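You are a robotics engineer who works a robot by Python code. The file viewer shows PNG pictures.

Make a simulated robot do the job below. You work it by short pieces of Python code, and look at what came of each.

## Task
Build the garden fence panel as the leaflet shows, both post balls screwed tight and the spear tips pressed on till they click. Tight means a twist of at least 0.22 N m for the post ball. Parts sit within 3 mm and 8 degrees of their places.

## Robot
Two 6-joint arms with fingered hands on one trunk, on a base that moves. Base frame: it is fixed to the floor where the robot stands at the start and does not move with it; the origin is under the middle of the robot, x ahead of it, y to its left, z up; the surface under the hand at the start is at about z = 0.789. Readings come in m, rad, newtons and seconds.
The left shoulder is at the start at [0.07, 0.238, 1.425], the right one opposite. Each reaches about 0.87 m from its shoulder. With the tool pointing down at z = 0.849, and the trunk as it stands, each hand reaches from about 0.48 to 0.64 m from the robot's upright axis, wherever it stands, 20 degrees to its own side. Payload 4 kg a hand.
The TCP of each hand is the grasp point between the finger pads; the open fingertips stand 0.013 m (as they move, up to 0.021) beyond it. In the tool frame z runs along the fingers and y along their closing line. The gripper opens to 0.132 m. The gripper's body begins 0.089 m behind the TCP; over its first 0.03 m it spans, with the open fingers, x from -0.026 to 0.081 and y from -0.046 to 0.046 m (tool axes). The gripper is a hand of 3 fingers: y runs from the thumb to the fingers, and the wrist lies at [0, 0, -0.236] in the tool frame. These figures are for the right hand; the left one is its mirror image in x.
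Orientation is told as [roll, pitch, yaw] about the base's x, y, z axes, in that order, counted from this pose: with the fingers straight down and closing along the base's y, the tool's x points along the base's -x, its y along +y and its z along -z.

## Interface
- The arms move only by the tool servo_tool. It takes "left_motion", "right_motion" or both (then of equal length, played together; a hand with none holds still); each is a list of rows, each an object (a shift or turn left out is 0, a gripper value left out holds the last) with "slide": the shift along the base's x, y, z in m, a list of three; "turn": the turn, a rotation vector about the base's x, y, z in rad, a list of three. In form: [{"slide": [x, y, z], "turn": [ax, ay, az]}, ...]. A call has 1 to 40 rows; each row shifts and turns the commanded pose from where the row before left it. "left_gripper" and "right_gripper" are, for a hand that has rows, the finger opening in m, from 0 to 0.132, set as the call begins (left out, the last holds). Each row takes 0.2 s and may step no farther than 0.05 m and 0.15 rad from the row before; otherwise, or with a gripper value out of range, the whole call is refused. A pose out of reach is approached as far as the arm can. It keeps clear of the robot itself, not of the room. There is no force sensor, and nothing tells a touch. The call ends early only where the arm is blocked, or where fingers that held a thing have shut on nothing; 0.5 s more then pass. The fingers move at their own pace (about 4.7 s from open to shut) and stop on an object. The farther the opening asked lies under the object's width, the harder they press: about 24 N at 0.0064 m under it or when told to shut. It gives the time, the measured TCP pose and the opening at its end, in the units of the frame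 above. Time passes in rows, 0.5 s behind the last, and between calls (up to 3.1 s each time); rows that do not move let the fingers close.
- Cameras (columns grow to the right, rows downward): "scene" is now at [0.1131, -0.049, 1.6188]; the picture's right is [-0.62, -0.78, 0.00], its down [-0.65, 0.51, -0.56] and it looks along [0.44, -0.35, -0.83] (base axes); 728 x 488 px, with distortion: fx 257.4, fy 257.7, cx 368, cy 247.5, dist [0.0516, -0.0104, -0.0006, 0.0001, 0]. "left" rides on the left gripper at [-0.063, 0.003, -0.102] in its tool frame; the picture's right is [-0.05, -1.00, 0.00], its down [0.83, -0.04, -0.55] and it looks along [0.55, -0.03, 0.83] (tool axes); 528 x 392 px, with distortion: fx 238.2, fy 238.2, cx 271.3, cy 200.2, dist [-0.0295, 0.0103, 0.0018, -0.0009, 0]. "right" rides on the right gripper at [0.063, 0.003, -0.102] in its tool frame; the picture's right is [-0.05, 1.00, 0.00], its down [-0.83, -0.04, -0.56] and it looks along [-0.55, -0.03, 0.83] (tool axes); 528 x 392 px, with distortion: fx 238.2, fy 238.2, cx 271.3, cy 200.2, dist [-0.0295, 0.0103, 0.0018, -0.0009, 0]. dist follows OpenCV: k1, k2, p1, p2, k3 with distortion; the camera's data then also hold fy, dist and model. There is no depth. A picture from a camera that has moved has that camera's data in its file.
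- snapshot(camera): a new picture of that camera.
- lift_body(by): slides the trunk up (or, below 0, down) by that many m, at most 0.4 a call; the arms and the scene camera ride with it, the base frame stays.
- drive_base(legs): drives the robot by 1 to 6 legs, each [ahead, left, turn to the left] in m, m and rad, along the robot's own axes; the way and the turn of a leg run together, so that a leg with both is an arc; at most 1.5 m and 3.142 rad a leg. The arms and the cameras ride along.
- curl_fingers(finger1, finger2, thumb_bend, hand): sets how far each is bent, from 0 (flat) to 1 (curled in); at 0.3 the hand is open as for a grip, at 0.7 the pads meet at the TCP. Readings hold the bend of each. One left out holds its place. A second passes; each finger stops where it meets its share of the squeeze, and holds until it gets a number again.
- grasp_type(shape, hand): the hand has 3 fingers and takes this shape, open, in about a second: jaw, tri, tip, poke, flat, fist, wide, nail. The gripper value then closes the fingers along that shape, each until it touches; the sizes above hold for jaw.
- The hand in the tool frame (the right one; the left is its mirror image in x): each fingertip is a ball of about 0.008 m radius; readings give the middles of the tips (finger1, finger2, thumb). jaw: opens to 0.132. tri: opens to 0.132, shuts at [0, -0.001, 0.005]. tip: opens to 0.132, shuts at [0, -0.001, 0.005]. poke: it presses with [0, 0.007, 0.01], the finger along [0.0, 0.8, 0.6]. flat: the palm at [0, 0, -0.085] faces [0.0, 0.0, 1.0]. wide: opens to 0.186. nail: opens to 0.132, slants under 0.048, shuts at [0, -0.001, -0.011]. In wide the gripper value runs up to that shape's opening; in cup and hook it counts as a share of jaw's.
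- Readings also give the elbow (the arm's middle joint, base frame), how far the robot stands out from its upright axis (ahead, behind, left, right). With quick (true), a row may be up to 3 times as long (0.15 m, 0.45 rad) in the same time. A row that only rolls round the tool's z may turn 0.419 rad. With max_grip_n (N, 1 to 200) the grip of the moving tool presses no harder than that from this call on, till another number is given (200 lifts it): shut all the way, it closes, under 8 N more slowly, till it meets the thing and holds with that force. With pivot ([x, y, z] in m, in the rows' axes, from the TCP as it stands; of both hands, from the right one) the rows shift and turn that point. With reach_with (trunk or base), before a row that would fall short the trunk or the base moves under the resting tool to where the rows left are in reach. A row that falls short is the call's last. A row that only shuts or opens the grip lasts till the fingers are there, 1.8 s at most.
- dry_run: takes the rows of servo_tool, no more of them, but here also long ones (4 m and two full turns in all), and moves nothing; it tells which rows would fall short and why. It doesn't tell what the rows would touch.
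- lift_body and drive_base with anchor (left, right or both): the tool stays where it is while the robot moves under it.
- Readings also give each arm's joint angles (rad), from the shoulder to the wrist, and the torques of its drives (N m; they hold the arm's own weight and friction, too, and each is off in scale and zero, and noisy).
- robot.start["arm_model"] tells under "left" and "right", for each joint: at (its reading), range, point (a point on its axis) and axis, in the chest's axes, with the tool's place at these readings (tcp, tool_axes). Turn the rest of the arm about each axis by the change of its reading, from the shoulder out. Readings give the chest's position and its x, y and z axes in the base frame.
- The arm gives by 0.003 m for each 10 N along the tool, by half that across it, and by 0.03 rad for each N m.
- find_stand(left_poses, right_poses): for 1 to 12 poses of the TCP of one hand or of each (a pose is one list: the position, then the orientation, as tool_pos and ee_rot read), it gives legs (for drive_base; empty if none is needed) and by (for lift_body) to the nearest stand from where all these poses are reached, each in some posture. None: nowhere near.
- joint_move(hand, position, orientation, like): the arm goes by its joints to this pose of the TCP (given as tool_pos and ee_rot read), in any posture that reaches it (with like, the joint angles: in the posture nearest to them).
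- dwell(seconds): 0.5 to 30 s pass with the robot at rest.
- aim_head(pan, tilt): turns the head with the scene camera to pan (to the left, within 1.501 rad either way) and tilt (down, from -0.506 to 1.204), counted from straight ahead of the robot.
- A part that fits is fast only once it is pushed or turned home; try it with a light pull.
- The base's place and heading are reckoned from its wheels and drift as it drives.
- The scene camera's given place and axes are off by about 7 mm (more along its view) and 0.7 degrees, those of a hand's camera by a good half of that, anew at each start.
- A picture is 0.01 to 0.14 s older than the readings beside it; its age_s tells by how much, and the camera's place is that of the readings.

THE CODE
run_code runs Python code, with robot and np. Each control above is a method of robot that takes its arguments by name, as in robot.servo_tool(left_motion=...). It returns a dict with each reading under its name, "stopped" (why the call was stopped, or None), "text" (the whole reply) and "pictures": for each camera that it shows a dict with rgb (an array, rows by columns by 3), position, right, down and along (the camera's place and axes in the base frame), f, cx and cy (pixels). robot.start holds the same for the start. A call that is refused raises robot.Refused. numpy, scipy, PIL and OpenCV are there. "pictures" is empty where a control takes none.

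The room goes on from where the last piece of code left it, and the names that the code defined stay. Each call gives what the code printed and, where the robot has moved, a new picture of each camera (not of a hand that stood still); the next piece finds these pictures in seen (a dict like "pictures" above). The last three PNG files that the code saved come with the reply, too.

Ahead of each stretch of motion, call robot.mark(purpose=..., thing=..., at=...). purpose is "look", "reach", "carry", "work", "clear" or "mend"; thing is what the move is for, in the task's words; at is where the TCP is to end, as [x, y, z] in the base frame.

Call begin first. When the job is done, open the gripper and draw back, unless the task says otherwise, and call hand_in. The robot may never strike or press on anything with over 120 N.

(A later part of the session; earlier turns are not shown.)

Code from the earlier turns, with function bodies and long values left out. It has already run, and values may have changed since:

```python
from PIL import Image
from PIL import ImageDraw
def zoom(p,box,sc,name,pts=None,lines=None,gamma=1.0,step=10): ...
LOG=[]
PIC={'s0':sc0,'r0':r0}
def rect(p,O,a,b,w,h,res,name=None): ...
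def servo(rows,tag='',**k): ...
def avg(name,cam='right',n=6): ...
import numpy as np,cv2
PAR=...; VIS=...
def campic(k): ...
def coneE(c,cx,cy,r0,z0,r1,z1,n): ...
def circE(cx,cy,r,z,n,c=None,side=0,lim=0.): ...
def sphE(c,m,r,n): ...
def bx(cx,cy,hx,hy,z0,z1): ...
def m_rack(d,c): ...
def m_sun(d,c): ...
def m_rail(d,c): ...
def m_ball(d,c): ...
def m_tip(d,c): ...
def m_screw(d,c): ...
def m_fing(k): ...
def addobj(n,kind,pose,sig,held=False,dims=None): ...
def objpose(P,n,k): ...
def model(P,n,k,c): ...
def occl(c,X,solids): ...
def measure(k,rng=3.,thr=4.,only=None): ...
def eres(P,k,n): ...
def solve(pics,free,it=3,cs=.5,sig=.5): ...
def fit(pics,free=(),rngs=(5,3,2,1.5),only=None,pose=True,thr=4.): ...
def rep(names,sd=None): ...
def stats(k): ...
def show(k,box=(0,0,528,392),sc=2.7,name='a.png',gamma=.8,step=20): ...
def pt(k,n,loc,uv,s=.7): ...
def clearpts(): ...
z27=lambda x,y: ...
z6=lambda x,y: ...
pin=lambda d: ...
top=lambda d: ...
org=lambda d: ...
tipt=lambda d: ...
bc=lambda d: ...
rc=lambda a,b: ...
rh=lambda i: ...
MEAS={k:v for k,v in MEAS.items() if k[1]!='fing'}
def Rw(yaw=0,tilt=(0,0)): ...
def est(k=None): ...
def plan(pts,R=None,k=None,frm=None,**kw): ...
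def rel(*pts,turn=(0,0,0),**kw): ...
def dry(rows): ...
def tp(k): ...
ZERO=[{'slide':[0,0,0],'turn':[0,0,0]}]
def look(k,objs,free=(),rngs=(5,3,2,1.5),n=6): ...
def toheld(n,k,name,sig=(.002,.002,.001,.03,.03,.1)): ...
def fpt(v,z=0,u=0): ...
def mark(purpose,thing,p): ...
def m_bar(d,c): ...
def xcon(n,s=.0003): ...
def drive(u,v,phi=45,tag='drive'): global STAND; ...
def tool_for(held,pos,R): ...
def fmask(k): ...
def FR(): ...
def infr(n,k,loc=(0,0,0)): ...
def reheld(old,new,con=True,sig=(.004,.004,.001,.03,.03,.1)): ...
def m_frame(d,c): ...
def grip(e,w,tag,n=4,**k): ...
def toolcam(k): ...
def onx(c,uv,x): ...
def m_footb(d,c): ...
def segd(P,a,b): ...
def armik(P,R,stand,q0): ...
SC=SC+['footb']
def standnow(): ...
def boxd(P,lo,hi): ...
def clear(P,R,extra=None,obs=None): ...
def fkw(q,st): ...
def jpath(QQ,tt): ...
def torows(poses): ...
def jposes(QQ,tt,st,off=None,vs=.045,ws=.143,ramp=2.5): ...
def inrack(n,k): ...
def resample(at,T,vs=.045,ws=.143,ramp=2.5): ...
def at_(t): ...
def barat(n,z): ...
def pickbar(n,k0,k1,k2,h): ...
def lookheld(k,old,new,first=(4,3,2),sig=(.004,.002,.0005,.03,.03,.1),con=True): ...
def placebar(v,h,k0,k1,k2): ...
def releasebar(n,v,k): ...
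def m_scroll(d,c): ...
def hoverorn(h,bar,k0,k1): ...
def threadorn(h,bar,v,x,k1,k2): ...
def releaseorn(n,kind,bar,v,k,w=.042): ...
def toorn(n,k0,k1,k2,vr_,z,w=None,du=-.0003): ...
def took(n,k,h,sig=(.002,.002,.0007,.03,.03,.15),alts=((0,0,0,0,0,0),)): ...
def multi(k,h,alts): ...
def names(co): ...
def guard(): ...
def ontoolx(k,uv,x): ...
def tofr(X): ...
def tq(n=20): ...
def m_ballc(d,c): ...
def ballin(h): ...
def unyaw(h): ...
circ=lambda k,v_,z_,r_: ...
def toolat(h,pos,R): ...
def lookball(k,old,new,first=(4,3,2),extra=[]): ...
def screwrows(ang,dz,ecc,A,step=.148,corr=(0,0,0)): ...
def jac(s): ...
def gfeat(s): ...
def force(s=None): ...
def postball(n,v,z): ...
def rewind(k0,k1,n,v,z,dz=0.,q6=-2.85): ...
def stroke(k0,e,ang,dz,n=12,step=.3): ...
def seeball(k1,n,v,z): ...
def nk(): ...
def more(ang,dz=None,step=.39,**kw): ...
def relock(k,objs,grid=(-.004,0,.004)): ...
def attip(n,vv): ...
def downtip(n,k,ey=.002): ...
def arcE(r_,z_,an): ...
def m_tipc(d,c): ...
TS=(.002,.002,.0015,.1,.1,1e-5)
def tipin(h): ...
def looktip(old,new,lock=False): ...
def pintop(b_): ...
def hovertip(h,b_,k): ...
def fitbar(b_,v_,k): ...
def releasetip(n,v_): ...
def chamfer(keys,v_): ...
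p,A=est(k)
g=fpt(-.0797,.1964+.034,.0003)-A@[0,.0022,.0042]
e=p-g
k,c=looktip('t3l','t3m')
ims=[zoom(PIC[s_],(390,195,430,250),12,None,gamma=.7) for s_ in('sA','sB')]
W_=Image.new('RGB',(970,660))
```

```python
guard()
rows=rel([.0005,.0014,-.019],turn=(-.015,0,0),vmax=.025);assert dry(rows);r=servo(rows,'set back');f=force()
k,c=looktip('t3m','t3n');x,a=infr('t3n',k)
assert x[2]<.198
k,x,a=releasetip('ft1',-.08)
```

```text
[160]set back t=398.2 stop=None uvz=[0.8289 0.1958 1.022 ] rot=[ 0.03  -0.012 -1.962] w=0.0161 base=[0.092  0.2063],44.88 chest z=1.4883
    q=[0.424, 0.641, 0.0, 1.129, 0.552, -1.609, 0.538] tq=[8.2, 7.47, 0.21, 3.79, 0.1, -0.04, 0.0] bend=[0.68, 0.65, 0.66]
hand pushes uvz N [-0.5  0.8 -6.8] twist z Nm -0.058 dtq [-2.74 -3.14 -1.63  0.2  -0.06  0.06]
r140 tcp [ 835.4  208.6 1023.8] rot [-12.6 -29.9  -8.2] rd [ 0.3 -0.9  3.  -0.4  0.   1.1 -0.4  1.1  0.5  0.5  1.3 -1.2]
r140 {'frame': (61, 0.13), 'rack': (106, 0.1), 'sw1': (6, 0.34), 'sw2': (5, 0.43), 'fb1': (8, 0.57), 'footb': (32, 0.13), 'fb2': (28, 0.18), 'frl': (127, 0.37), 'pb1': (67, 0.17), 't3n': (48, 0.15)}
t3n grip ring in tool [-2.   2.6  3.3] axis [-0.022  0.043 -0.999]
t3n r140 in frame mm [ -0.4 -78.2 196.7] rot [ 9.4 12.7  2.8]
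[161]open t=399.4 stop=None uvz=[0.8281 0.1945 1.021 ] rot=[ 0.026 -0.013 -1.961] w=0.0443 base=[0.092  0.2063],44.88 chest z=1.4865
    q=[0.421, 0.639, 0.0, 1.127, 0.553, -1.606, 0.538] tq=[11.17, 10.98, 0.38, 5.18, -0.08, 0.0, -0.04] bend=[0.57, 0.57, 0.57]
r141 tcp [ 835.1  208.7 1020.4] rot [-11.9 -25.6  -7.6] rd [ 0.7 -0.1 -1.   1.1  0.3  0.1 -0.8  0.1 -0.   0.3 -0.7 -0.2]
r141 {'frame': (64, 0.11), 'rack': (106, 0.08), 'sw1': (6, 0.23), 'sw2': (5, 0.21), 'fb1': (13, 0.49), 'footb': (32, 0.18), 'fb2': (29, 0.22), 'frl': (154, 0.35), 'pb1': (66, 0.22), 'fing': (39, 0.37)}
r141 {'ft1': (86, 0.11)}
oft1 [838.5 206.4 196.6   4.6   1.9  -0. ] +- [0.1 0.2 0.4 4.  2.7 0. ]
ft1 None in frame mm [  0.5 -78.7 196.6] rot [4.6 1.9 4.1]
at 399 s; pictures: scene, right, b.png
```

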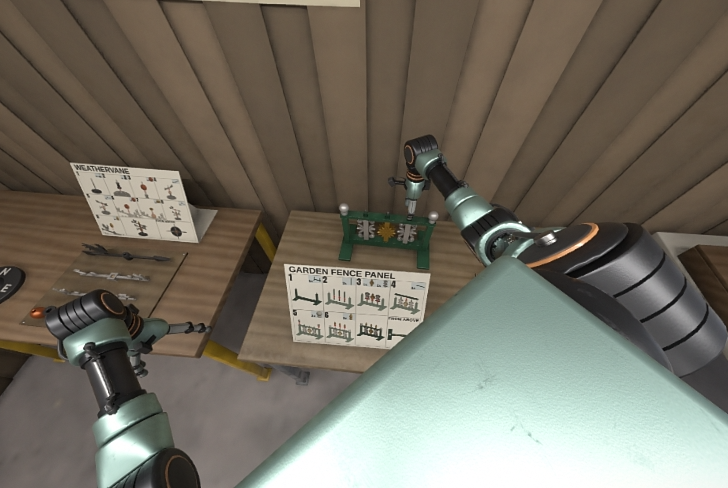

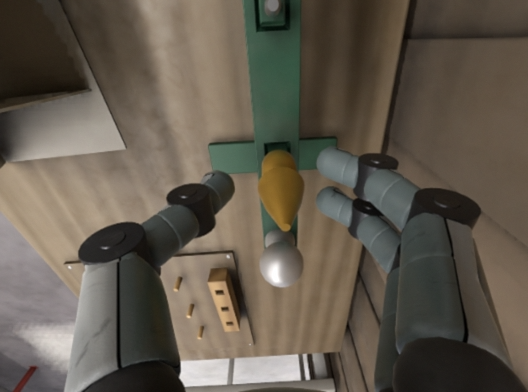

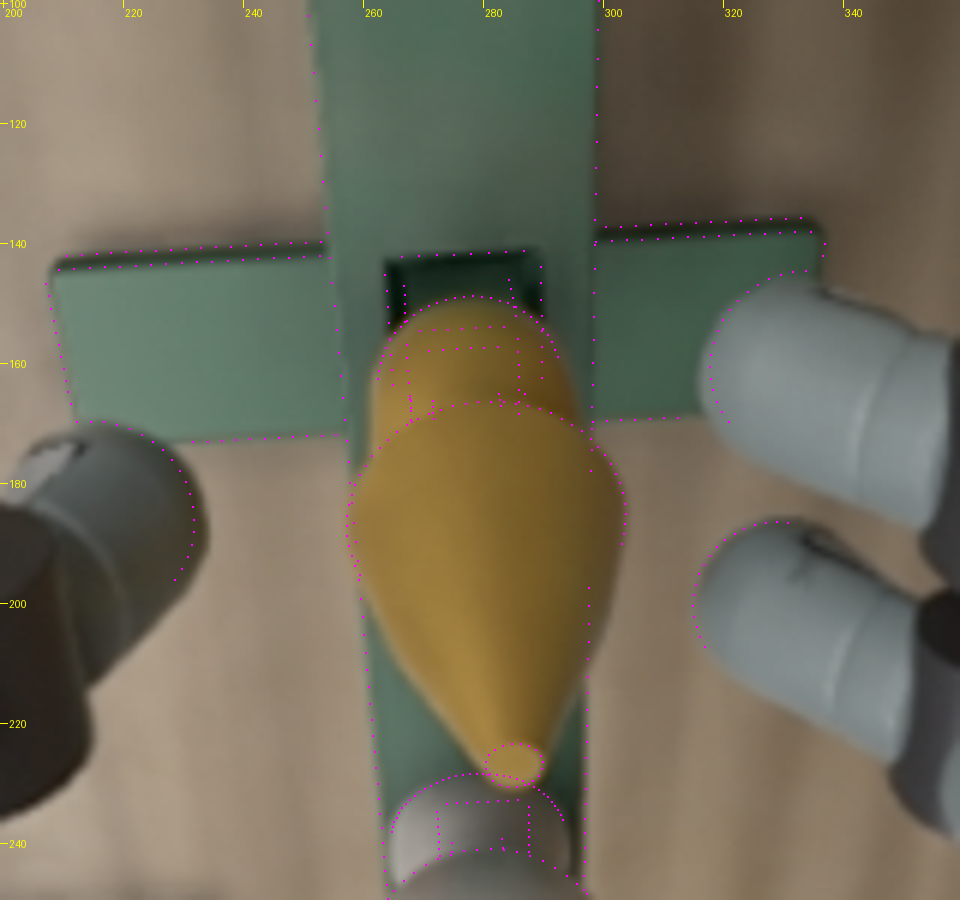

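```python
guard()
def offtip(k):
    p,A=est(k);rows=plan([np.r_[p[:2],1.078],[.71,standnow()[1]-.06,1.06]],Rw(0),k,tspan=(.4,1),blend=.012);assert dry(rows);servo(rows,'clear')
def taketip(n,h,k):
    assert (k,n) in MEAS and len(eres(PAR,k,n))>30
    k,e=downtip(n,k);show(k,name='a.png',sc=2)
    assert np.abs(e).max()<.004 and len(eres(PAR,k,n))>60 and np.std(eres(PAR,k,n))<.4
    r=grip(e*.85,0.0,'grip tip',n=6,max_grip_n=18)
    k=nk();took(n,k,h,sig=TS,alts=[(0,0,0,0,0,0),(0,0,0,0,.04,0),(0,0,0,0,-.04,0),(0,0,0,.04,0,0),(0,0,0,-.04,0,0)]);c=tipin(h);show(k,(200,110,360,250),6,'b.png');return k,c
offtip(k);k=attip('tip2',-.085);k,c=taketip('tip2','t2',k)
```

```text
[162]clear t=401.2 stop=None uvz=[0.7014 0.1512 1.058 ] rot=[ 0.    -0.001 -1.949] w=0.0442 base=[0.092  0.2063],44.88 chest z=1.4893
    q=[-0.159, 1.035, 0.0, 1.813, 1.012, -1.538, 0.997] tq=[5.89, 12.71, 0.34, 2.91, 0.02, 0.0, -0.13] bend=[0.57, 0.57, 0.57]
[163]drive t=403.8 stop=None uvz=[ 0.7124 -0.1339  1.0596] rot=[-0.003 -0.002 -1.942] w=0.0442 base=[ 0.1014 -0.0739],45.34 chest z=1.4892
    q=[-0.157, 1.033, 0.0, 1.81, 1.014, -1.539, 0.995] tq=[6.08, 12.21, 0.35, 2.96, -0.15, -0.1, -0.12] bend=[0.57, 0.57, 0.57]
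[255. 255. 138. 256. 256. 255. 256. 255. 255.]
r142 tcp [ 721.9 -123.7 1058.6] rot [-1.3  2.6  7. ] rd [ 0.4  0.2 -1.7  0.6 -0.3 -0.7 -0.5 -0.2 -0.  -0.7 -0.1  0.6]
r142 {'rack': (222, 0.12), 'tip1': (30, 0.17), 'tip2': (31, 0.13), 'sw1': (10, 0.35), 'sw2': (10, 0.14), 'fing': (44, 0.76)}
[164]down tip2 t=407.1 stop=None uvz=[ 0.5243 -0.1957  0.8314] rot=[ 0.    -0.001 -1.95 ] w=0.0442 base=[ 0.1015 -0.0737],45.34 chest z=1.4885
    q=[-0.579, 0.485, 0.0, 1.689, 0.452, -1.098, 0.86] tq=[-0.95, 6.83, 0.3, 4.56, 0.02, 0.01, -0.1] bend=[0.57, 0.57, 0.57]
r143 tcp [ 532.  -185.9  830.3] rot [-2.1  0.3 -1.2] rd [-0.8 -0.9 -1.9 -1.   0.2 -0.8  1.   1.   0.2 -0.9  0.5  0.9]
r143 {'rack': (30, 0.18), 'tip1': (64, 0.19), 'tip2': (81, 0.13), 'fing': (47, 0.7)}
otip2 [ 535.5 -184.8    0.     0.    -0.     0. ] +- [0.1 0.1 0.  0.  0.  0. ]
r143 {'rack': (30, 0.11), 'tip1': (64, 0.15), 'tip2': (81, 0.13), 'fing': (47, 0.7)}
e [-1.4139 -1.1609  0.8294]
[165]grip tip t=409.0 stop=None uvz=[ 0.524  -0.1939  0.8319] rot=[ 0.    -0.001 -1.95 ] w=0.0123 base=[ 0.1015 -0.0737],45.34 chest z=1.4885
    q=[-0.572, 0.483, 0.0, 1.688, 0.452, -1.103, 0.859] tq=[-1.16, 5.83, 0.21, 4.53, -0.07, 0.07, -0.07] bend=[0.67, 0.66, 0.66]
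[[0.0117, 0.0134, 0.0053], [-0.0123, 0.0145, 0.0045], [0.0001, -0.0159, 0.0039]]
ot2 [  1.5  -0.4 -40.8   1.4   0.4   0.9] +- 
[45. 45. 26. 45. 29.]
r144 tcp [ 534.  -184.4  830.6] rot [-1.4 -0.2 -1. ] rd [ 1.   0.3 -2.1 -0.4 -0.1 -0.5 -1.1 -0.4  1.  -1.  -0.2  0.3]
ot2 [  0.8  -0.2 -40.1   4.7  23.8   0.9] +- [0.2 0.3 0.9 7.  3.4 0. ]
r144 {'rack': (44, 0.11), 'tip1': (60, 0.23), 't2': (48, 0.07)}
t2 grip ring in tool [-0.4  1.6  6.1] axis [-0.005  0.024 -1.   ]
at 409 s; pictures: scene, right, left, a.png, b.png
```

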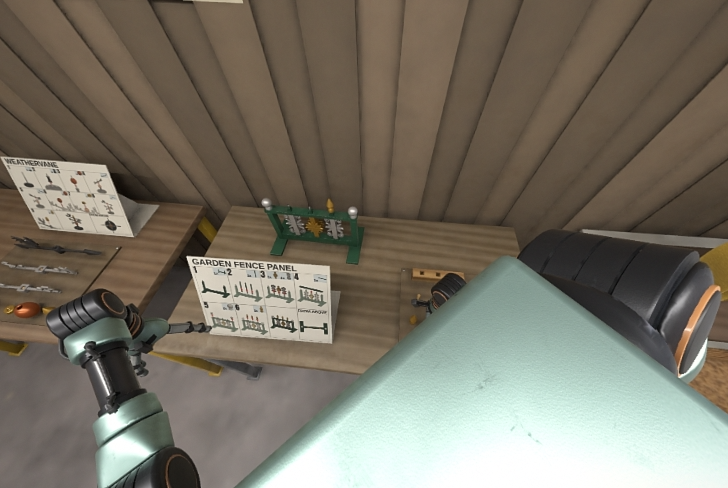

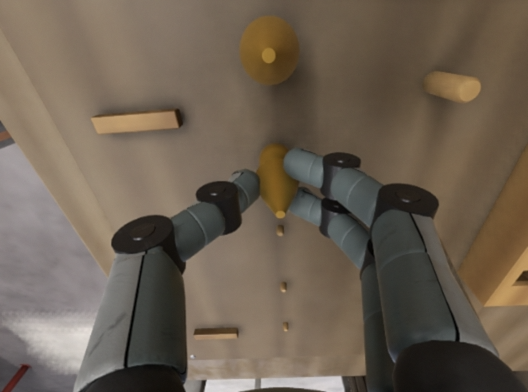

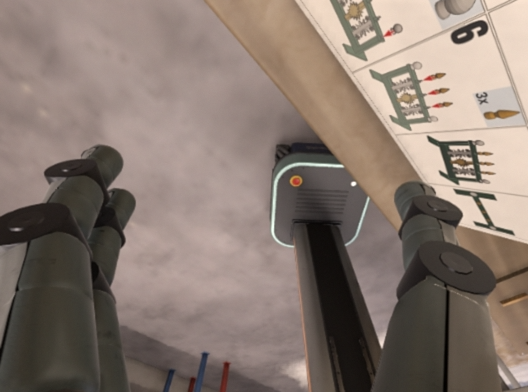

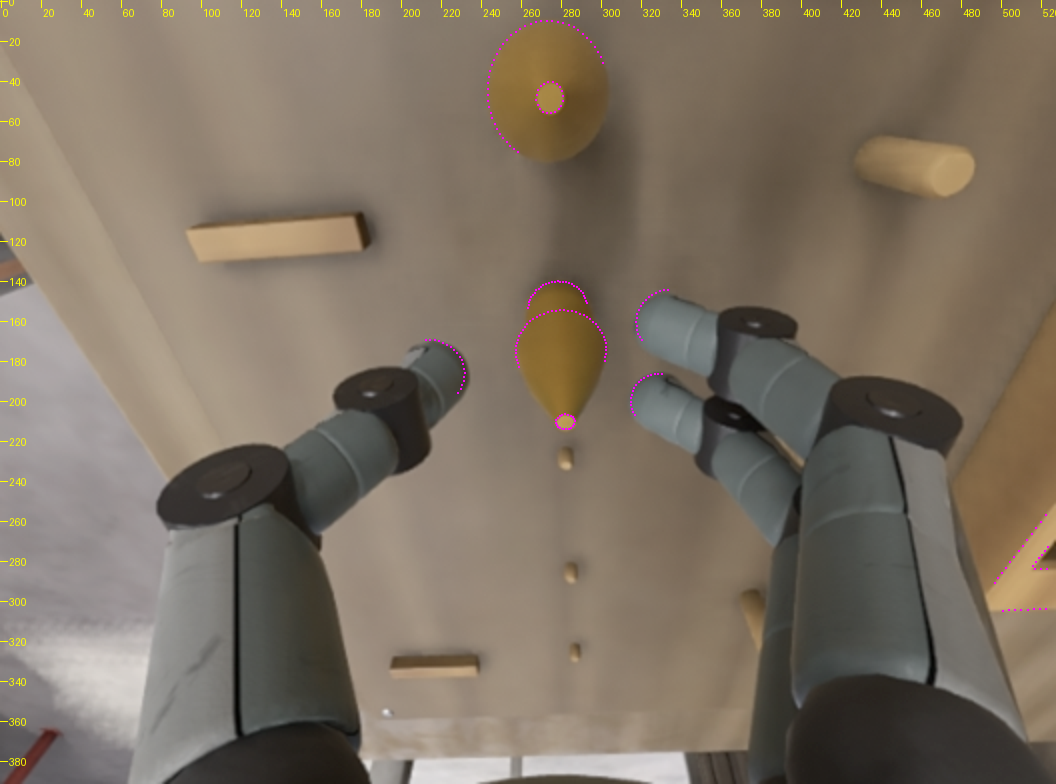

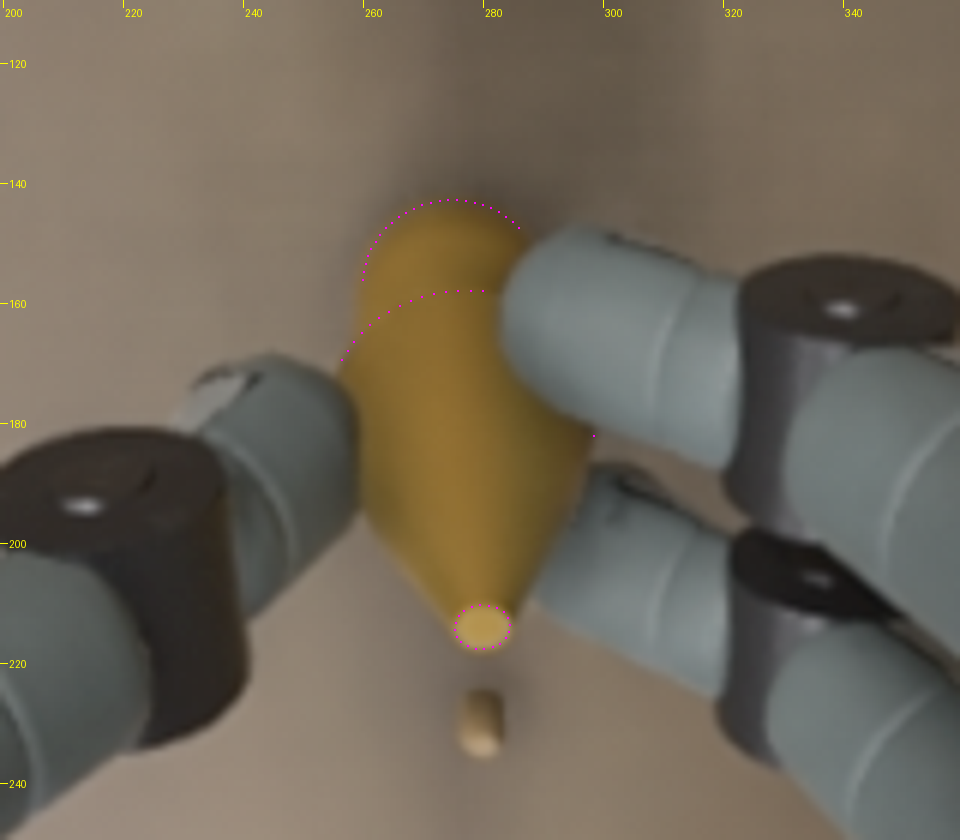

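```python
guard()
def carrytip(h,b_,v_,vr_,k):
    mark('carry','spear tip',fpt(v_,.25));p,A=est(k);c0=tipin(h)
    rows=plan([p+[0,0,.115],[.745,standnow()[1]-.02,1.07]],Rw(0),k,blend=.06);assert dry(rows);r=servo(rows,'lift');print(r['right_fingertips'])
    k,c=looktip(h,h+'b');assert np.abs(c-c0).max()<.002 and abs(PAR['o'+h+'b'][4])<.1
    drive(.10,vr_)
    k,c=looktip(h+'b',h+'c',lock=True);show(k,name='a.png',sc=2)
    assert abs(PAR['o'+h+'c'][4])<.12 and np.std(eres(PAR,k,'frl'))<.5 and len(eres(PAR,k,'frl'))>80
    fitbar(b_,v_,k)
    k,x,a=hovertip(h+'c',b_,k);show(k,(200,100,360,250),6,'b.png');return k,x,a
k,x,a=carrytip('t2','fb2',0,.29,k)
```

```text
t2 grip ring in tool [-0.4  1.6  6.1] axis [-0.005  0.024 -1.   ]
[166]lift t=412.2 stop=None uvz=[ 0.7373 -0.0967  1.0671] rot=[ 0.    -0.001 -1.95 ] w=0.0115 base=[ 0.1015 -0.0737],45.34 chest z=1.489
    q=[0.063, 0.84, 0.0, 1.709, 0.848, -1.723, 0.901] tq=[6.86, 11.62, 0.38, 4.54, -0.06, 0.02, -0.06] bend=[0.68, 0.66, 0.66]
[[0.0117, 0.0134, 0.0053], [-0.0119, 0.0146, 0.006], [0.0001, -0.0159, 0.0039]]
r145 tcp [ 746.   -86.2 1067.3] rot [-1.8  0.1 -0.9] rd [ 1.  -0.1  0.4 -0.7  0.1 -1.  -1.2  0.1  1.3  0.   0.3  0.9]
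r145 {'rack': (130, 0.18), 'tip1': (32, 0.16), 'sw1': (7, 0.21), 'sw2': (10, 0.23), 't2b': (44, 0.16)}
t2b grip ring in tool [-0.3  1.7  6.6] axis [-0.021  0.026 -0.999]
[167]drive t=415.1 stop=None uvz=[0.7292 0.2562 1.0683] rot=[-0.001 -0.002 -1.961] w=0.0115 base=[0.0968 0.2836],44.82 chest z=1.489
    q=[0.059, 0.841, 0.0, 1.712, 0.852, -1.723, 0.904] tq=[7.05, 11.94, 0.09, 4.48, 0.0, 0.06, -0.03] bend=[0.68, 0.66, 0.66]
[133. 149. 169. 226. 283. 249. 174. 179. 188.]
r146 tcp [ 736.5  268.8 1067.7] rot [ -2.9  -1.  -11.1] rd [ 0.4 -0.6 -1.  -0.9 -1.8 -0.  -0.5  0.7  1.5 -0.7  1.1 -0. ]
r146 {'frame': (119, 0.51), 'rack': (94, 0.14), 'tip1': (21, 0.16), 'sw2': (5, 0.42), 'fb1': (19, 0.55), 'fb2': (53, 0.33), 'fb3': (11, 0.05), 'frl': (104, 0.18), 't2c': (48, 0.3)}
r146 tcp [ 736.5  268.9 1067.7] rot [ -2.9  -1.  -11.1] rd [ 0.4 -0.6 -0.9 -0.8 -1.8 -0.  -0.5  0.7  1.5 -0.7  1.1 -0. ]
r146 {'frame': (105, 0.44), 'rack': (94, 0.14), 'tip1': (21, 0.16), 'sw2': (4, 0.37), 'fb1': (14, 0.51), 'fb2': (47, 0.22), 'fb3': (11, 0.07), 'frl': (103, 0.18), 't2c': (48, 0.08)}
t2c grip ring in tool [-0.5  1.8  6.7] axis [-0.018  0.022 -1.   ]
pin [  0.1609  -0.29   208.409 ] 53
[168]hover tip t=416.9 stop=None uvz=[0.8308 0.2729 1.0432] rot=[ 0.02  -0.016 -1.956] w=0.0115 base=[0.0968 0.2836],44.82 chest z=1.4895
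    q=[0.445, 0.641, 0.0, 1.171, 0.55, -1.676, 0.553] tq=[10.99, 10.25, 0.29, 5.29, -0.12, 0.07, 0.0] bend=[0.68, 0.66, 0.66]
[[0.0117, 0.0134, 0.0053], [-0.0119, 0.0146, 0.006], [0.0001, -0.0159, 0.0039]]
r147 tcp [ 837.8  285.5 1043. ] rot [-16.1 -19.   -5.4] rd [-0.3  0.1 -0.4 -0.   0.9 -0.9  0.3 -0.1 -0.9  0.3  1.5  1. ]
r147 {'frame': (9, 0.16), 'rack': (94, 0.12), 'sw1': (4, 0.45), 'sw2': (4, 0.15), 'fb1': (13, 0.52), 'fb2': (18, 0.54), 'fb3': (20, 0.22), 'frl': (200, 0.18), 'pb1': (50, 0.14), 'ft1': (54, 0.22), 't2ch': (52, 0.25)}
t2ch grip ring in tool [-0.6  1.8  6.9] axis [-0.023  0.034 -0.999]
t2ch r147 in frame mm [  0.9   0.  212.3] rot [ 7.3 15.5 -0.4]
pin [  0.1609  -0.29   208.409 ]
at 417 s; pictures: scene, right, left, a.png, b.png
```

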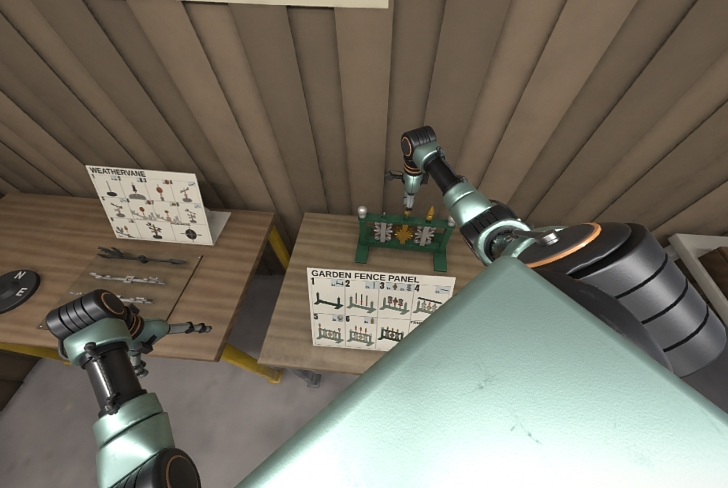

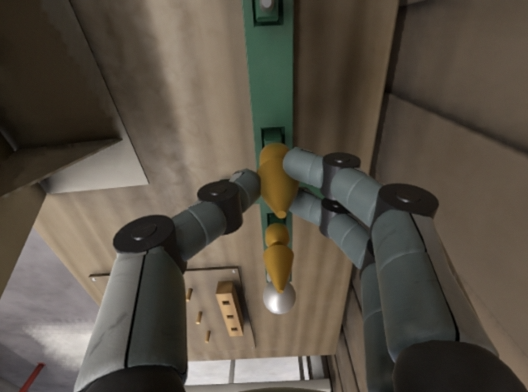

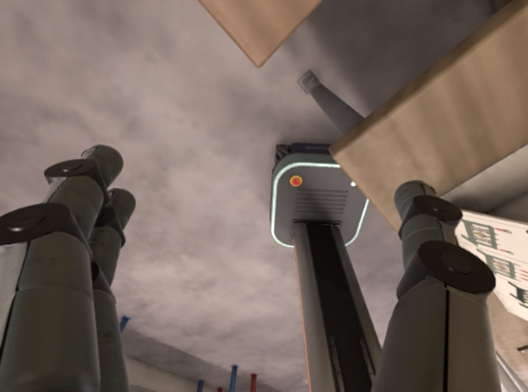

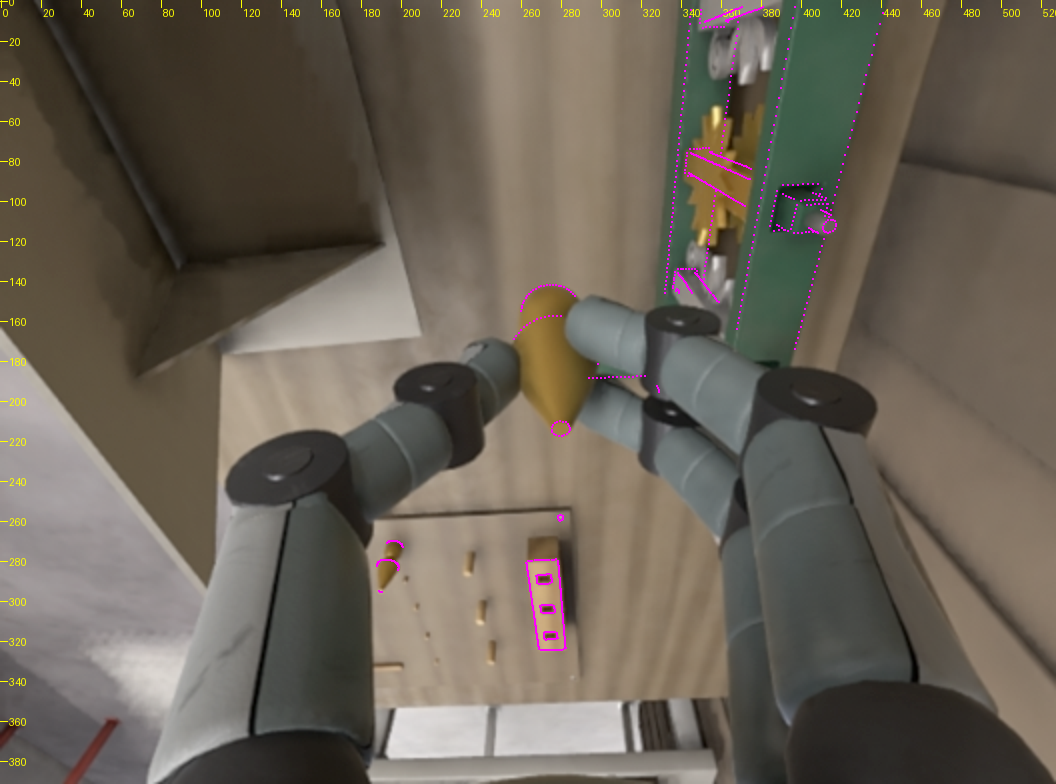

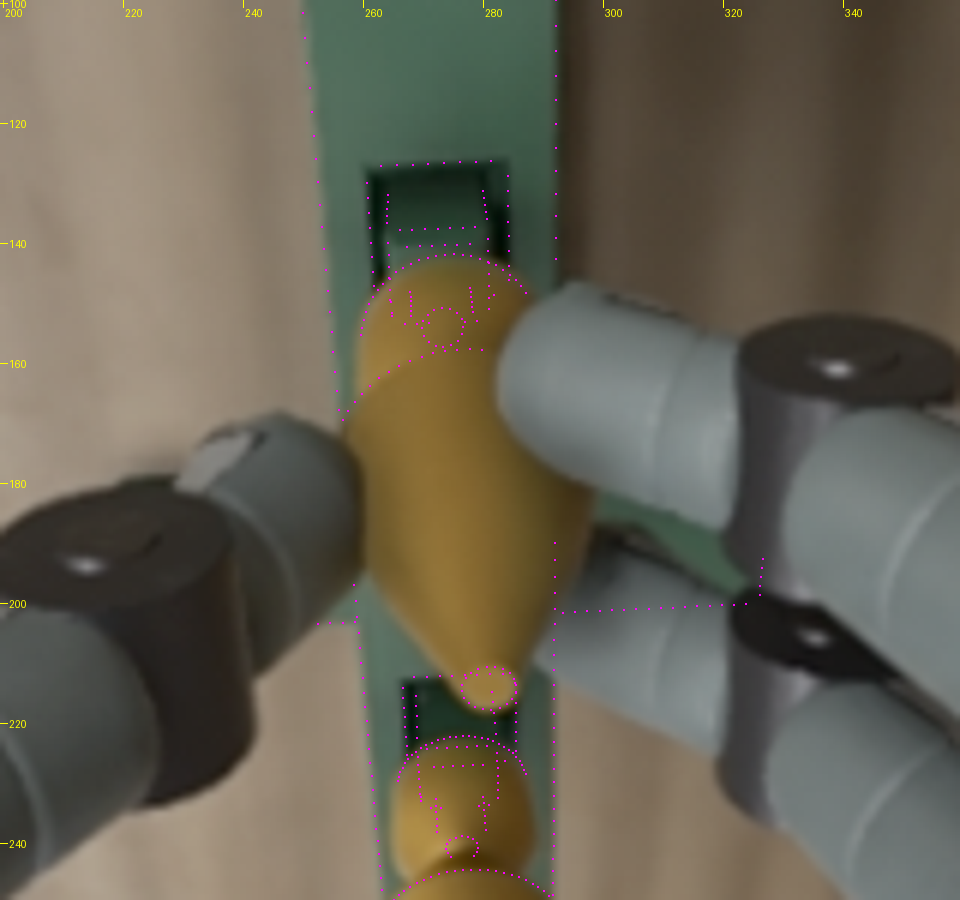

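```python
guard()
def presstip(h,b_,v_,x):
    mark('work','spear tip',fpt(v_,.236));t_=tofr(pintop(b_));d=(t_[:2]+[0,.0005]-x[:2])*.85;assert np.abs(d).max()<.0035
    rows=rel([*d,-.001],[*d,.2008-x[2]],vmax=.02,blend=.001);assert dry(rows);r=servo(rows,'tip on pin');f=force()
    k,c=looktip(h,h+'d');x,a=infr(h+'d',k);assert x[2]<.2062 and np.abs(a[:2]).max()<.06 and np.abs(x[:2]-[0,v_]).max()<.0022
    rows=rel([-.001,0,-.026],turn=(0,.004,0),vmax=.016);assert dry(rows);r=servo(rows,'press',right_gripper=0.0,max_grip_n=23);print(r['right_fingertips']);f=force()
    k,c=looktip(h+'d',h+'e');x,a=infr(h+'e',k);show(k,(200,100,360,250),6,'b.png');return k,x,a,f
kh=k;k,x,a,f=presstip('t2ch','fb2',0,x)
```

```text
[169]tip on pin t=418.0 stop=None uvz=[0.8311 0.272  1.0357] rot=[ 0.021 -0.015 -1.957] w=0.0115 base=[0.0968 0.2836],44.82 chest z=1.4879
    q=[0.442, 0.63, 0.0, 1.152, 0.539, -1.651, 0.548] tq=[10.24, 8.91, 0.0, 4.39, -0.17, 0.01, -0.05] bend=[0.68, 0.66, 0.66]
hand pushes uvz N [ 0.2 -0.1 -2.8] twist z Nm -0.012 dtq [-0.93 -1.4  -1.09 -0.07  0.    0.01]
r148 tcp [ 837.3  285.5 1034.6] rot [-16.3 -22.2  -5.6] rd [-1.2 -0.  -1.9 -1.2 -1.1 -0.4  1.4  0.1  0.1  1.2  1.8  0.6]
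r148 {'frame': (12, 0.33), 'rack': (94, 0.08), 'sw1': (4, 0.46), 'sw2': (5, 0.35), 'fb1': (15, 0.53), 'fb2': (18, 0.29), 'fb3': (19, 0.35), 'frl': (198, 0.25), 'pb1': (48, 0.09), 'ft1': (55, 0.17), 't2chd': (52, 0.17)}
t2chd grip ring in tool [-0.4  2.   6.3] axis [-0.03   0.038 -0.999]
t2chd r148 in frame mm [  0.5   0.5 204.5] rot [14.  15.8 -0.6]
[170]press t=420.0 stop=None uvz=[0.8296 0.2746 1.0254] rot=[ 0.038 -0.017 -1.955] w=0.0147 base=[0.0967 0.2836],44.82 chest z=1.49
    q=[0.456, 0.607, 0.0, 1.1, 0.506, -1.606, 0.529] tq=[-1.1, -0.22, 0.49, -2.96, 0.49, 0.53, -0.14] bend=[0.68, 0.67, 0.66]
[[0.012, 0.0119, 0.0051], [-0.0126, 0.0136, 0.0051], [-0.0001, -0.0141, 0.0028]]
hand pushes uvz N [  1.9   3.  -32.2] twist z Nm 0.078 dtq [-12.46 -10.31  -8.5    0.6    0.51  -0.08]
r149 tcp [ 837.1  287.7 1024.5] rot [-17.4 -37.8  -5.9] rd [ 0.3 -0.8 -1.5 -0.3  0.1 -1.1 -0.3  0.9  0.2  0.1  0.6  1. ]
r149 {'frame': (10, 0.38), 'rack': (93, 0.08), 'sw1': (5, 0.43), 'sw2': (4, 0.49), 'fb1': (22, 0.71), 'fb2': (1, 0.23), 'fb3': (25, 0.17), 'frl': (187, 0.26), 'pb1': (45, 0.1), 'ft1': (55, 0.21), 't2che': (48, 0.1)}
t2che grip ring in tool [-1.4  2.3  5.5] axis [-0.023  0.056 -0.998]
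t2che r149 in frame mm [  0.6   1.3 195.3] rot [ 5.8 18.6 -1. ]
at 420 s; pictures: scene, right, left, b.png
```

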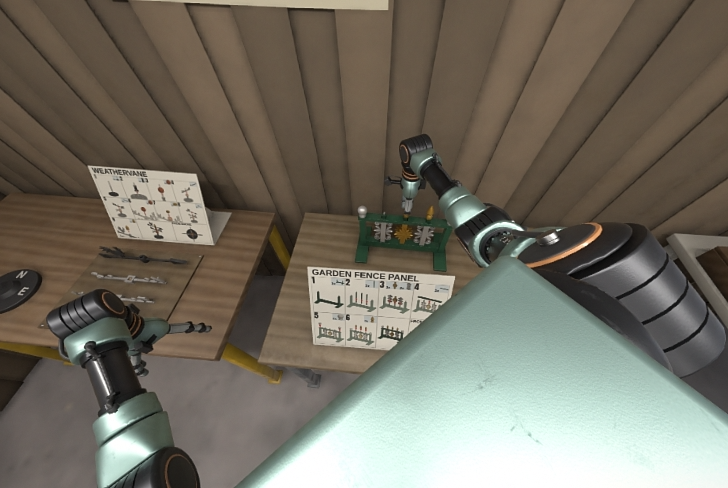

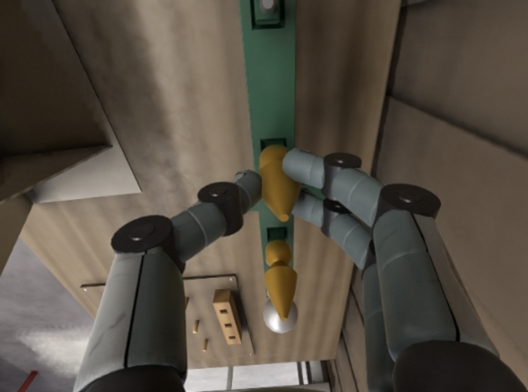

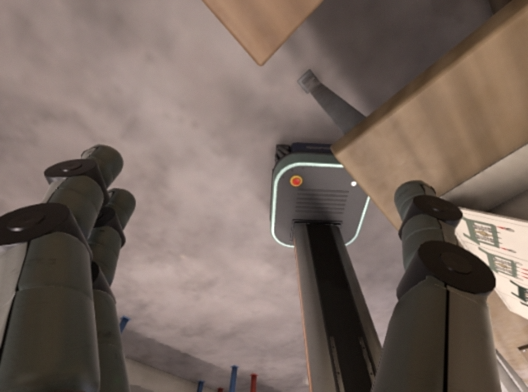

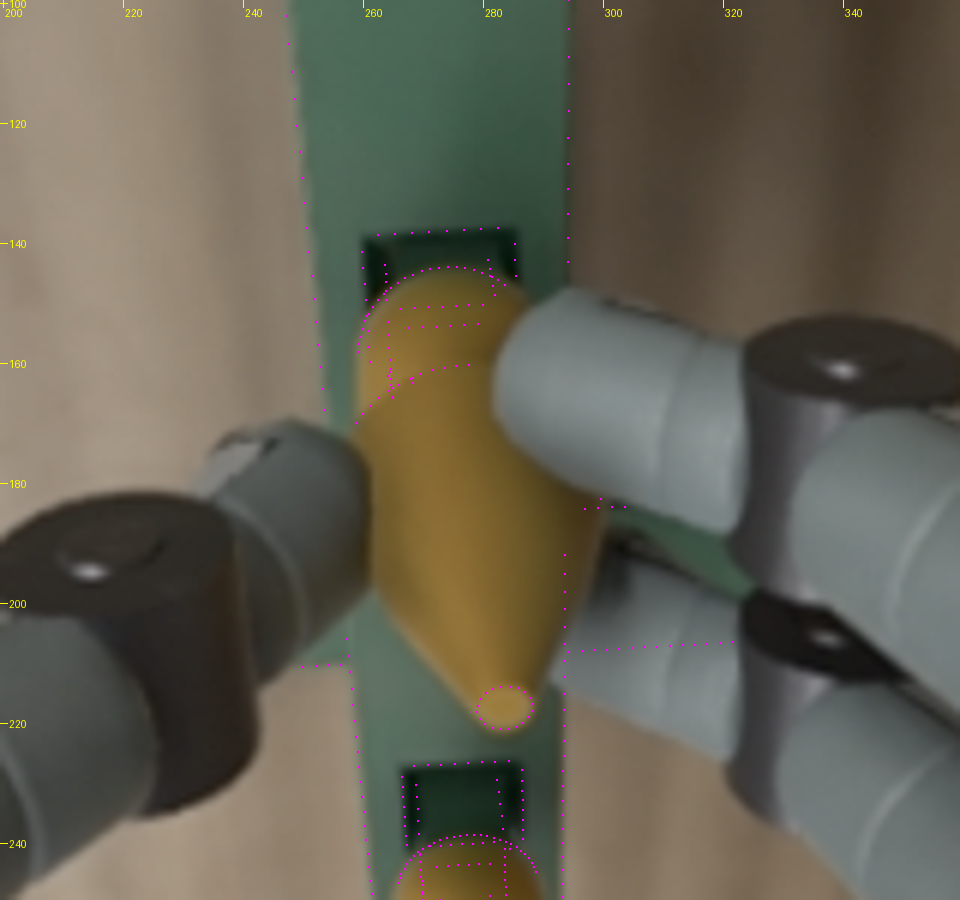

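```python
guard()
def pulltip(h,v_,kh):
    rows=rel([.0007,.0003,.033],vmax=.04);assert dry(rows);r=servo(rows,'light pull');f=force()
    k,c=looktip(h,h+'p');x,a=infr(h+'p',k);chamfer([kh,'r%d'%(int(kh[1:])+1),k],v_);return k,x,a
k,x,a=pulltip('t2che',0,kh)
```

```text
[171]light pull t=421.5 stop=None uvz=[0.8298 0.2737 1.0382] rot=[ 0.021 -0.016 -1.956] w=0.0115 base=[0.0968 0.2836],44.82 chest z=1.4884
    q=[0.443, 0.635, 0.0, 1.168, 0.545, -1.667, 0.555] tq=[12.31, 10.03, 0.21, 5.45, -0.19, 0.08, -0.08] bend=[0.68, 0.66, 0.66]
hand pushes uvz N [0.4 0.1 1.5] twist z Nm 0.016 dtq [ 1.14 -0.29 -0.02 -0.09  0.07 -0.02]
r150 tcp [ 837.   286.5 1039.4] rot [-16.8 -20.1  -5.8] rd [ 0.4 -1.   1.9 -0.7  0.8 -0.9 -0.4  1.2  1.1 -0.5  0.9  0.8]
r150 {'frame': (11, 0.73), 'rack': (94, 0.1), 'sw1': (4, 0.49), 'sw2': (5, 0.43), 'fb1': (16, 0.43), 'fb2': (15, 0.76), 'fb3': (24, 0.12), 'frl': (192, 0.25), 'pb1': (50, 0.12), 'ft1': (53, 0.25), 't2chep': (46, 0.19)}
t2chep grip ring in tool [-0.4  2.1  6.4] axis [-0.019  0.04  -0.999]
t2chep r150 in frame mm [  0.1   1.  209.2] rot [ 2.  20.  -0.9]
at 421 s; pictures: scene, right, left, a.png
```

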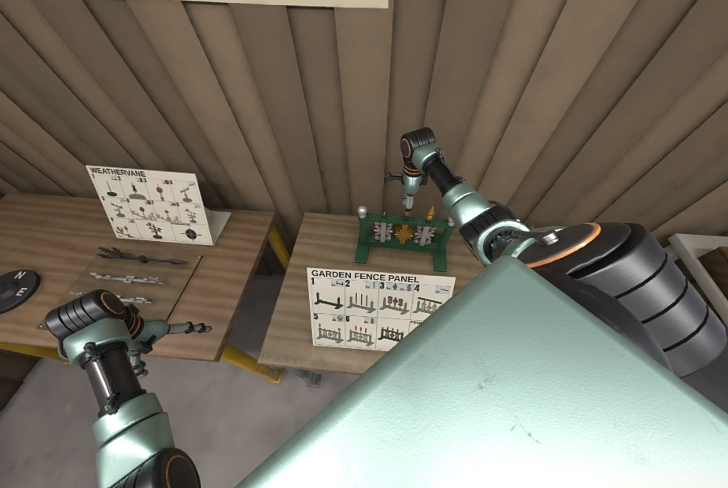

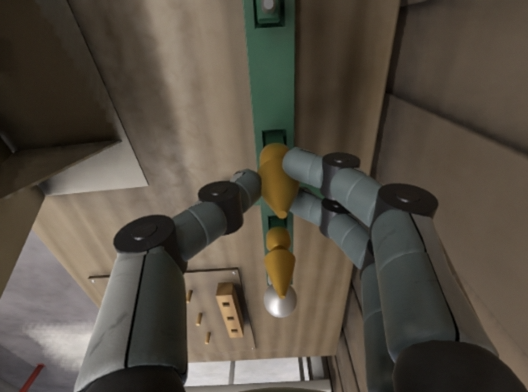

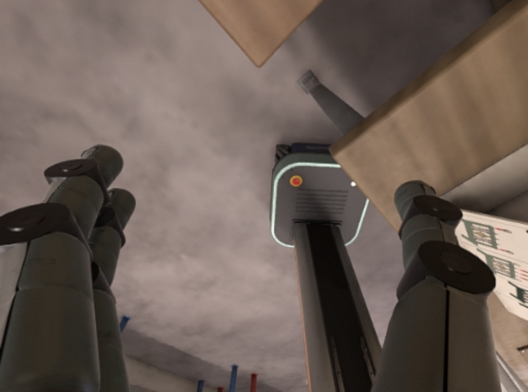

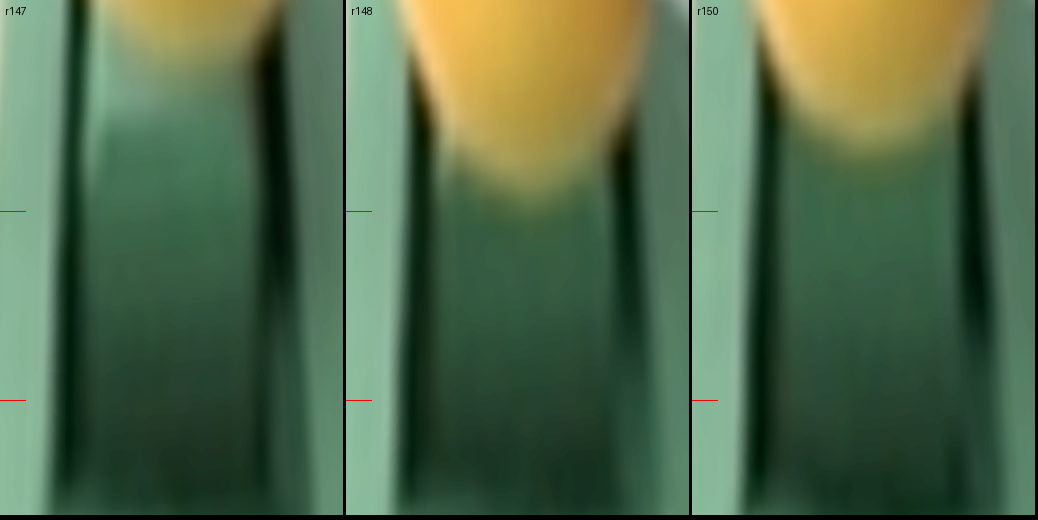

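```python
guard()
def setback(h,n,v_,x):
    rows=rel([0,-.0002,.1925-x[2]],vmax=.025);assert dry(rows);r=servo(rows,'set back');f=force()
    k,c=looktip(h,h+'s');x,a=infr(h+'s',k);assert x[2]<.198
    return releasetip(n,v_)
k,x,a=setback('t2chep','ft2',0,x);show(k,(200,100,360,330),4,'c.png')
assert abs(x[2]-.1964)<.0013 and np.abs(a[:2]).max()<.05
offtip(k);k=attip('tip1',-.025);k,c=taketip('tip1','t1',k)
```

```text
[172]set back t=422.9 stop=None uvz=[0.8289 0.2738 1.0264] rot=[ 0.021 -0.016 -1.956] w=0.0119 base=[0.0967 0.2836],44.82 chest z=1.4898
    q=[0.45, 0.616, 0.0, 1.119, 0.525, -1.632, 0.538] tq=[8.99, 8.08, 0.14, 3.2, -0.01, 0.06, -0.13] bend=[0.68, 0.67, 0.66]
hand pushes uvz N [ 0.2  0.4 -6.3] twist z Nm 0.064 dtq [-2.28 -2.1  -2.31  0.09  0.06 -0.07]
r151 tcp [ 836.9  287.6 1026.4] rot [-15.9 -20.1  -6. ] rd [ 0.4 -0.5  0.   0.1  0.7 -0.9 -0.5  0.6  0.6 -0.1 -0.4  0.8]
r151 {'frame': (13, 0.22), 'rack': (94, 0.09), 'sw1': (4, 0.24), 'sw2': (5, 0.17), 'fb1': (23, 0.73), 'fb2': (8, 0.61), 'fb3': (25, 0.22), 'frl': (189, 0.27), 'pb1': (45, 0.11), 'ft1': (55, 0.26), 't2cheps': (50, 0.12)}
t2cheps grip ring in tool [-0.9  2.2  6.6] axis [-0.018  0.044 -0.999]
t2cheps r151 in frame mm [  0.1   1.6 196. ] rot [ 2.5 23.9 -1.2]
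[173]open t=424.0 stop=None uvz=[0.83   0.2728 1.0224] rot=[ 0.014 -0.016 -1.957] w=0.0456 base=[0.0968 0.2836],44.82 chest z=1.4898
    q=[0.449, 0.614, 0.0, 1.114, 0.525, -1.627, 0.534] tq=[10.95, 10.62, 0.31, 5.45, -0.1, 0.0, -0.08] bend=[0.57, 0.57, 0.56]
r152 tcp [ 837.1  286.8 1021.8] rot [-16.4 -14.6  -6. ] rd [ 0.6  0.3 -1.1 -0.4 -0.6 -0.3 -0.7 -0.3  0.7 -1.2  1.2  0.2]
r152 {'frame': (53, 0.15), 'rack': (94, 0.09), 'sw2': (4, 0.38), 'fb1': (25, 0.6), 'footb': (22, 0.06), 'fb2': (10, 0.69), 'fb3': (19, 0.19), 'frl': (217, 0.25), 'pb1': (43, 0.11), 'ft1': (55, 0.41), 'fing': (39, 0.4)}
r152 {'ft2': (85, 0.16)}
oft2 [838.2 285.7 197.2   1.9  12.1  -0. ] +- [0.1 0.2 0.5 4.4 2.9 0. ]
ft2 None in frame mm [ -0.2   0.7 197.2] rot [ 1.8 12.1  4.1]
[174]clear t=425.9 stop=None uvz=[0.7022 0.2211 1.0587] rot=[ 0.006  0.    -1.954] w=0.0434 base=[0.0968 0.2836],44.82 chest z=1.4898
    q=[-0.175, 1.045, 0.0, 1.831, 1.014, -1.525, 1.016] tq=[5.77, 13.11, 0.32, 3.23, 0.07, 0.0, -0.09] bend=[0.58, 0.57, 0.57]
[175]drive t=428.5 stop=None uvz=[ 0.7093 -0.0871  1.0592] rot=[ 0.003  0.002 -1.952] w=0.0434 base=[ 0.1019 -0.0268],45.11 chest z=1.4894
    q=[-0.175, 1.047, 0.0, 1.831, 1.018, -1.524, 1.014] tq=[5.97, 11.98, 0.16, 2.94, -0.13, -0.09, -0.11] bend=[0.58, 0.57, 0.57]
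[231. 231. 231. 231. 231. 231. 231. 231. 231.]
r153 tcp [ 717.5  -74.9 1058.9] rot [ 1.3 -4.4 -2.8] rd [-0.2  0.4 -0.5 -0.6 -1.3  0.4  0.2 -0.4  0.4  0.3  1.3 -0.4]
r153 {'rack': (212, 0.12), 'tip1': (35, 0.13), 'sw1': (10, 0.33), 'sw2': (10, 0.34), 'fing': (51, 0.74)}
[176]down tip1 t=431.7 stop=None uvz=[ 0.5235 -0.1374  0.8327] rot=[ 0.001 -0.002 -1.951] w=0.0434 base=[ 0.102  -0.0267],45.16 chest z=1.4886
    q=[-0.555, 0.466, 0.0, 1.695, 0.433, -1.124, 0.853] tq=[-0.49, 6.97, 0.13, 4.39, -0.04, 0.03, -0.1] bend=[0.58, 0.57, 0.57]
r154 tcp [ 532.8 -125.8  832.6] rot [-1.  -1.9 -1.6] rd [ 0.6  0.3 -0.1  1.  -0.8 -0.7 -0.7 -0.3 -0.3 -0.3  2.   0.6]
r154 {'rack': (38, 0.24), 'tip1': (82, 0.11), 'sw1': (6, 0.26), 'fing': (50, 0.73)}
otip1 [ 534.1 -124.8    0.     0.     0.     0. ] +- [0.2 0.2 0.  0.  0.  0. ]
r154 {'rack': (38, 0.25), 'tip1': (82, 0.12), 'sw1': (6, 0.29), 'fing': (50, 0.73)}
e [ 0.6134 -0.8997  3.2872]
[177]grip tip t=433.6 stop=None uvz=[ 0.5236 -0.1358  0.8301] rot=[ 0.001  0.    -1.951] w=0.0152 base=[ 0.102  -0.0268],45.16 chest z=1.4886
    q=[-0.546, 0.454, 0.0, 1.682, 0.424, -1.122, 0.845] tq=[-0.73, 5.62, 0.32, 4.57, -0.09, 0.01, -0.07] bend=[0.67, 0.65, 0.65]
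[[0.0123, 0.013, 0.0051], [-0.0119, 0.0159, 0.0052], [-0.0004, -0.0164, 0.0039]]
ot1 [  1.6  -1.6 -39.5   0.3   0.9   2.5] +- 
[45. 44. 44. 44. 24.]
r155 tcp [ 532.4 -123.1  829.4] rot [-0.3 -0.9 -2.6] rd [ 0.   0.8 -1.2 -0.3  0.1 -0.9 -0.  -0.9  0.6  1.3  1.3  0.9]
ot1 [  0.7  -1.1 -38.9   7.   15.1   2.5] +- [0.2 0.3 0.8 7.3 3.7 0. ]
r155 {'rack': (59, 0.21), 'sw1': (6, 0.3), 't1': (47, 0.07)}
t1 grip ring in tool [-1.4  1.2  4.9] axis [-0.007  0.015 -1.   ]
at 434 s; pictures: scene, right, left, c.png, a.png, b.png
```

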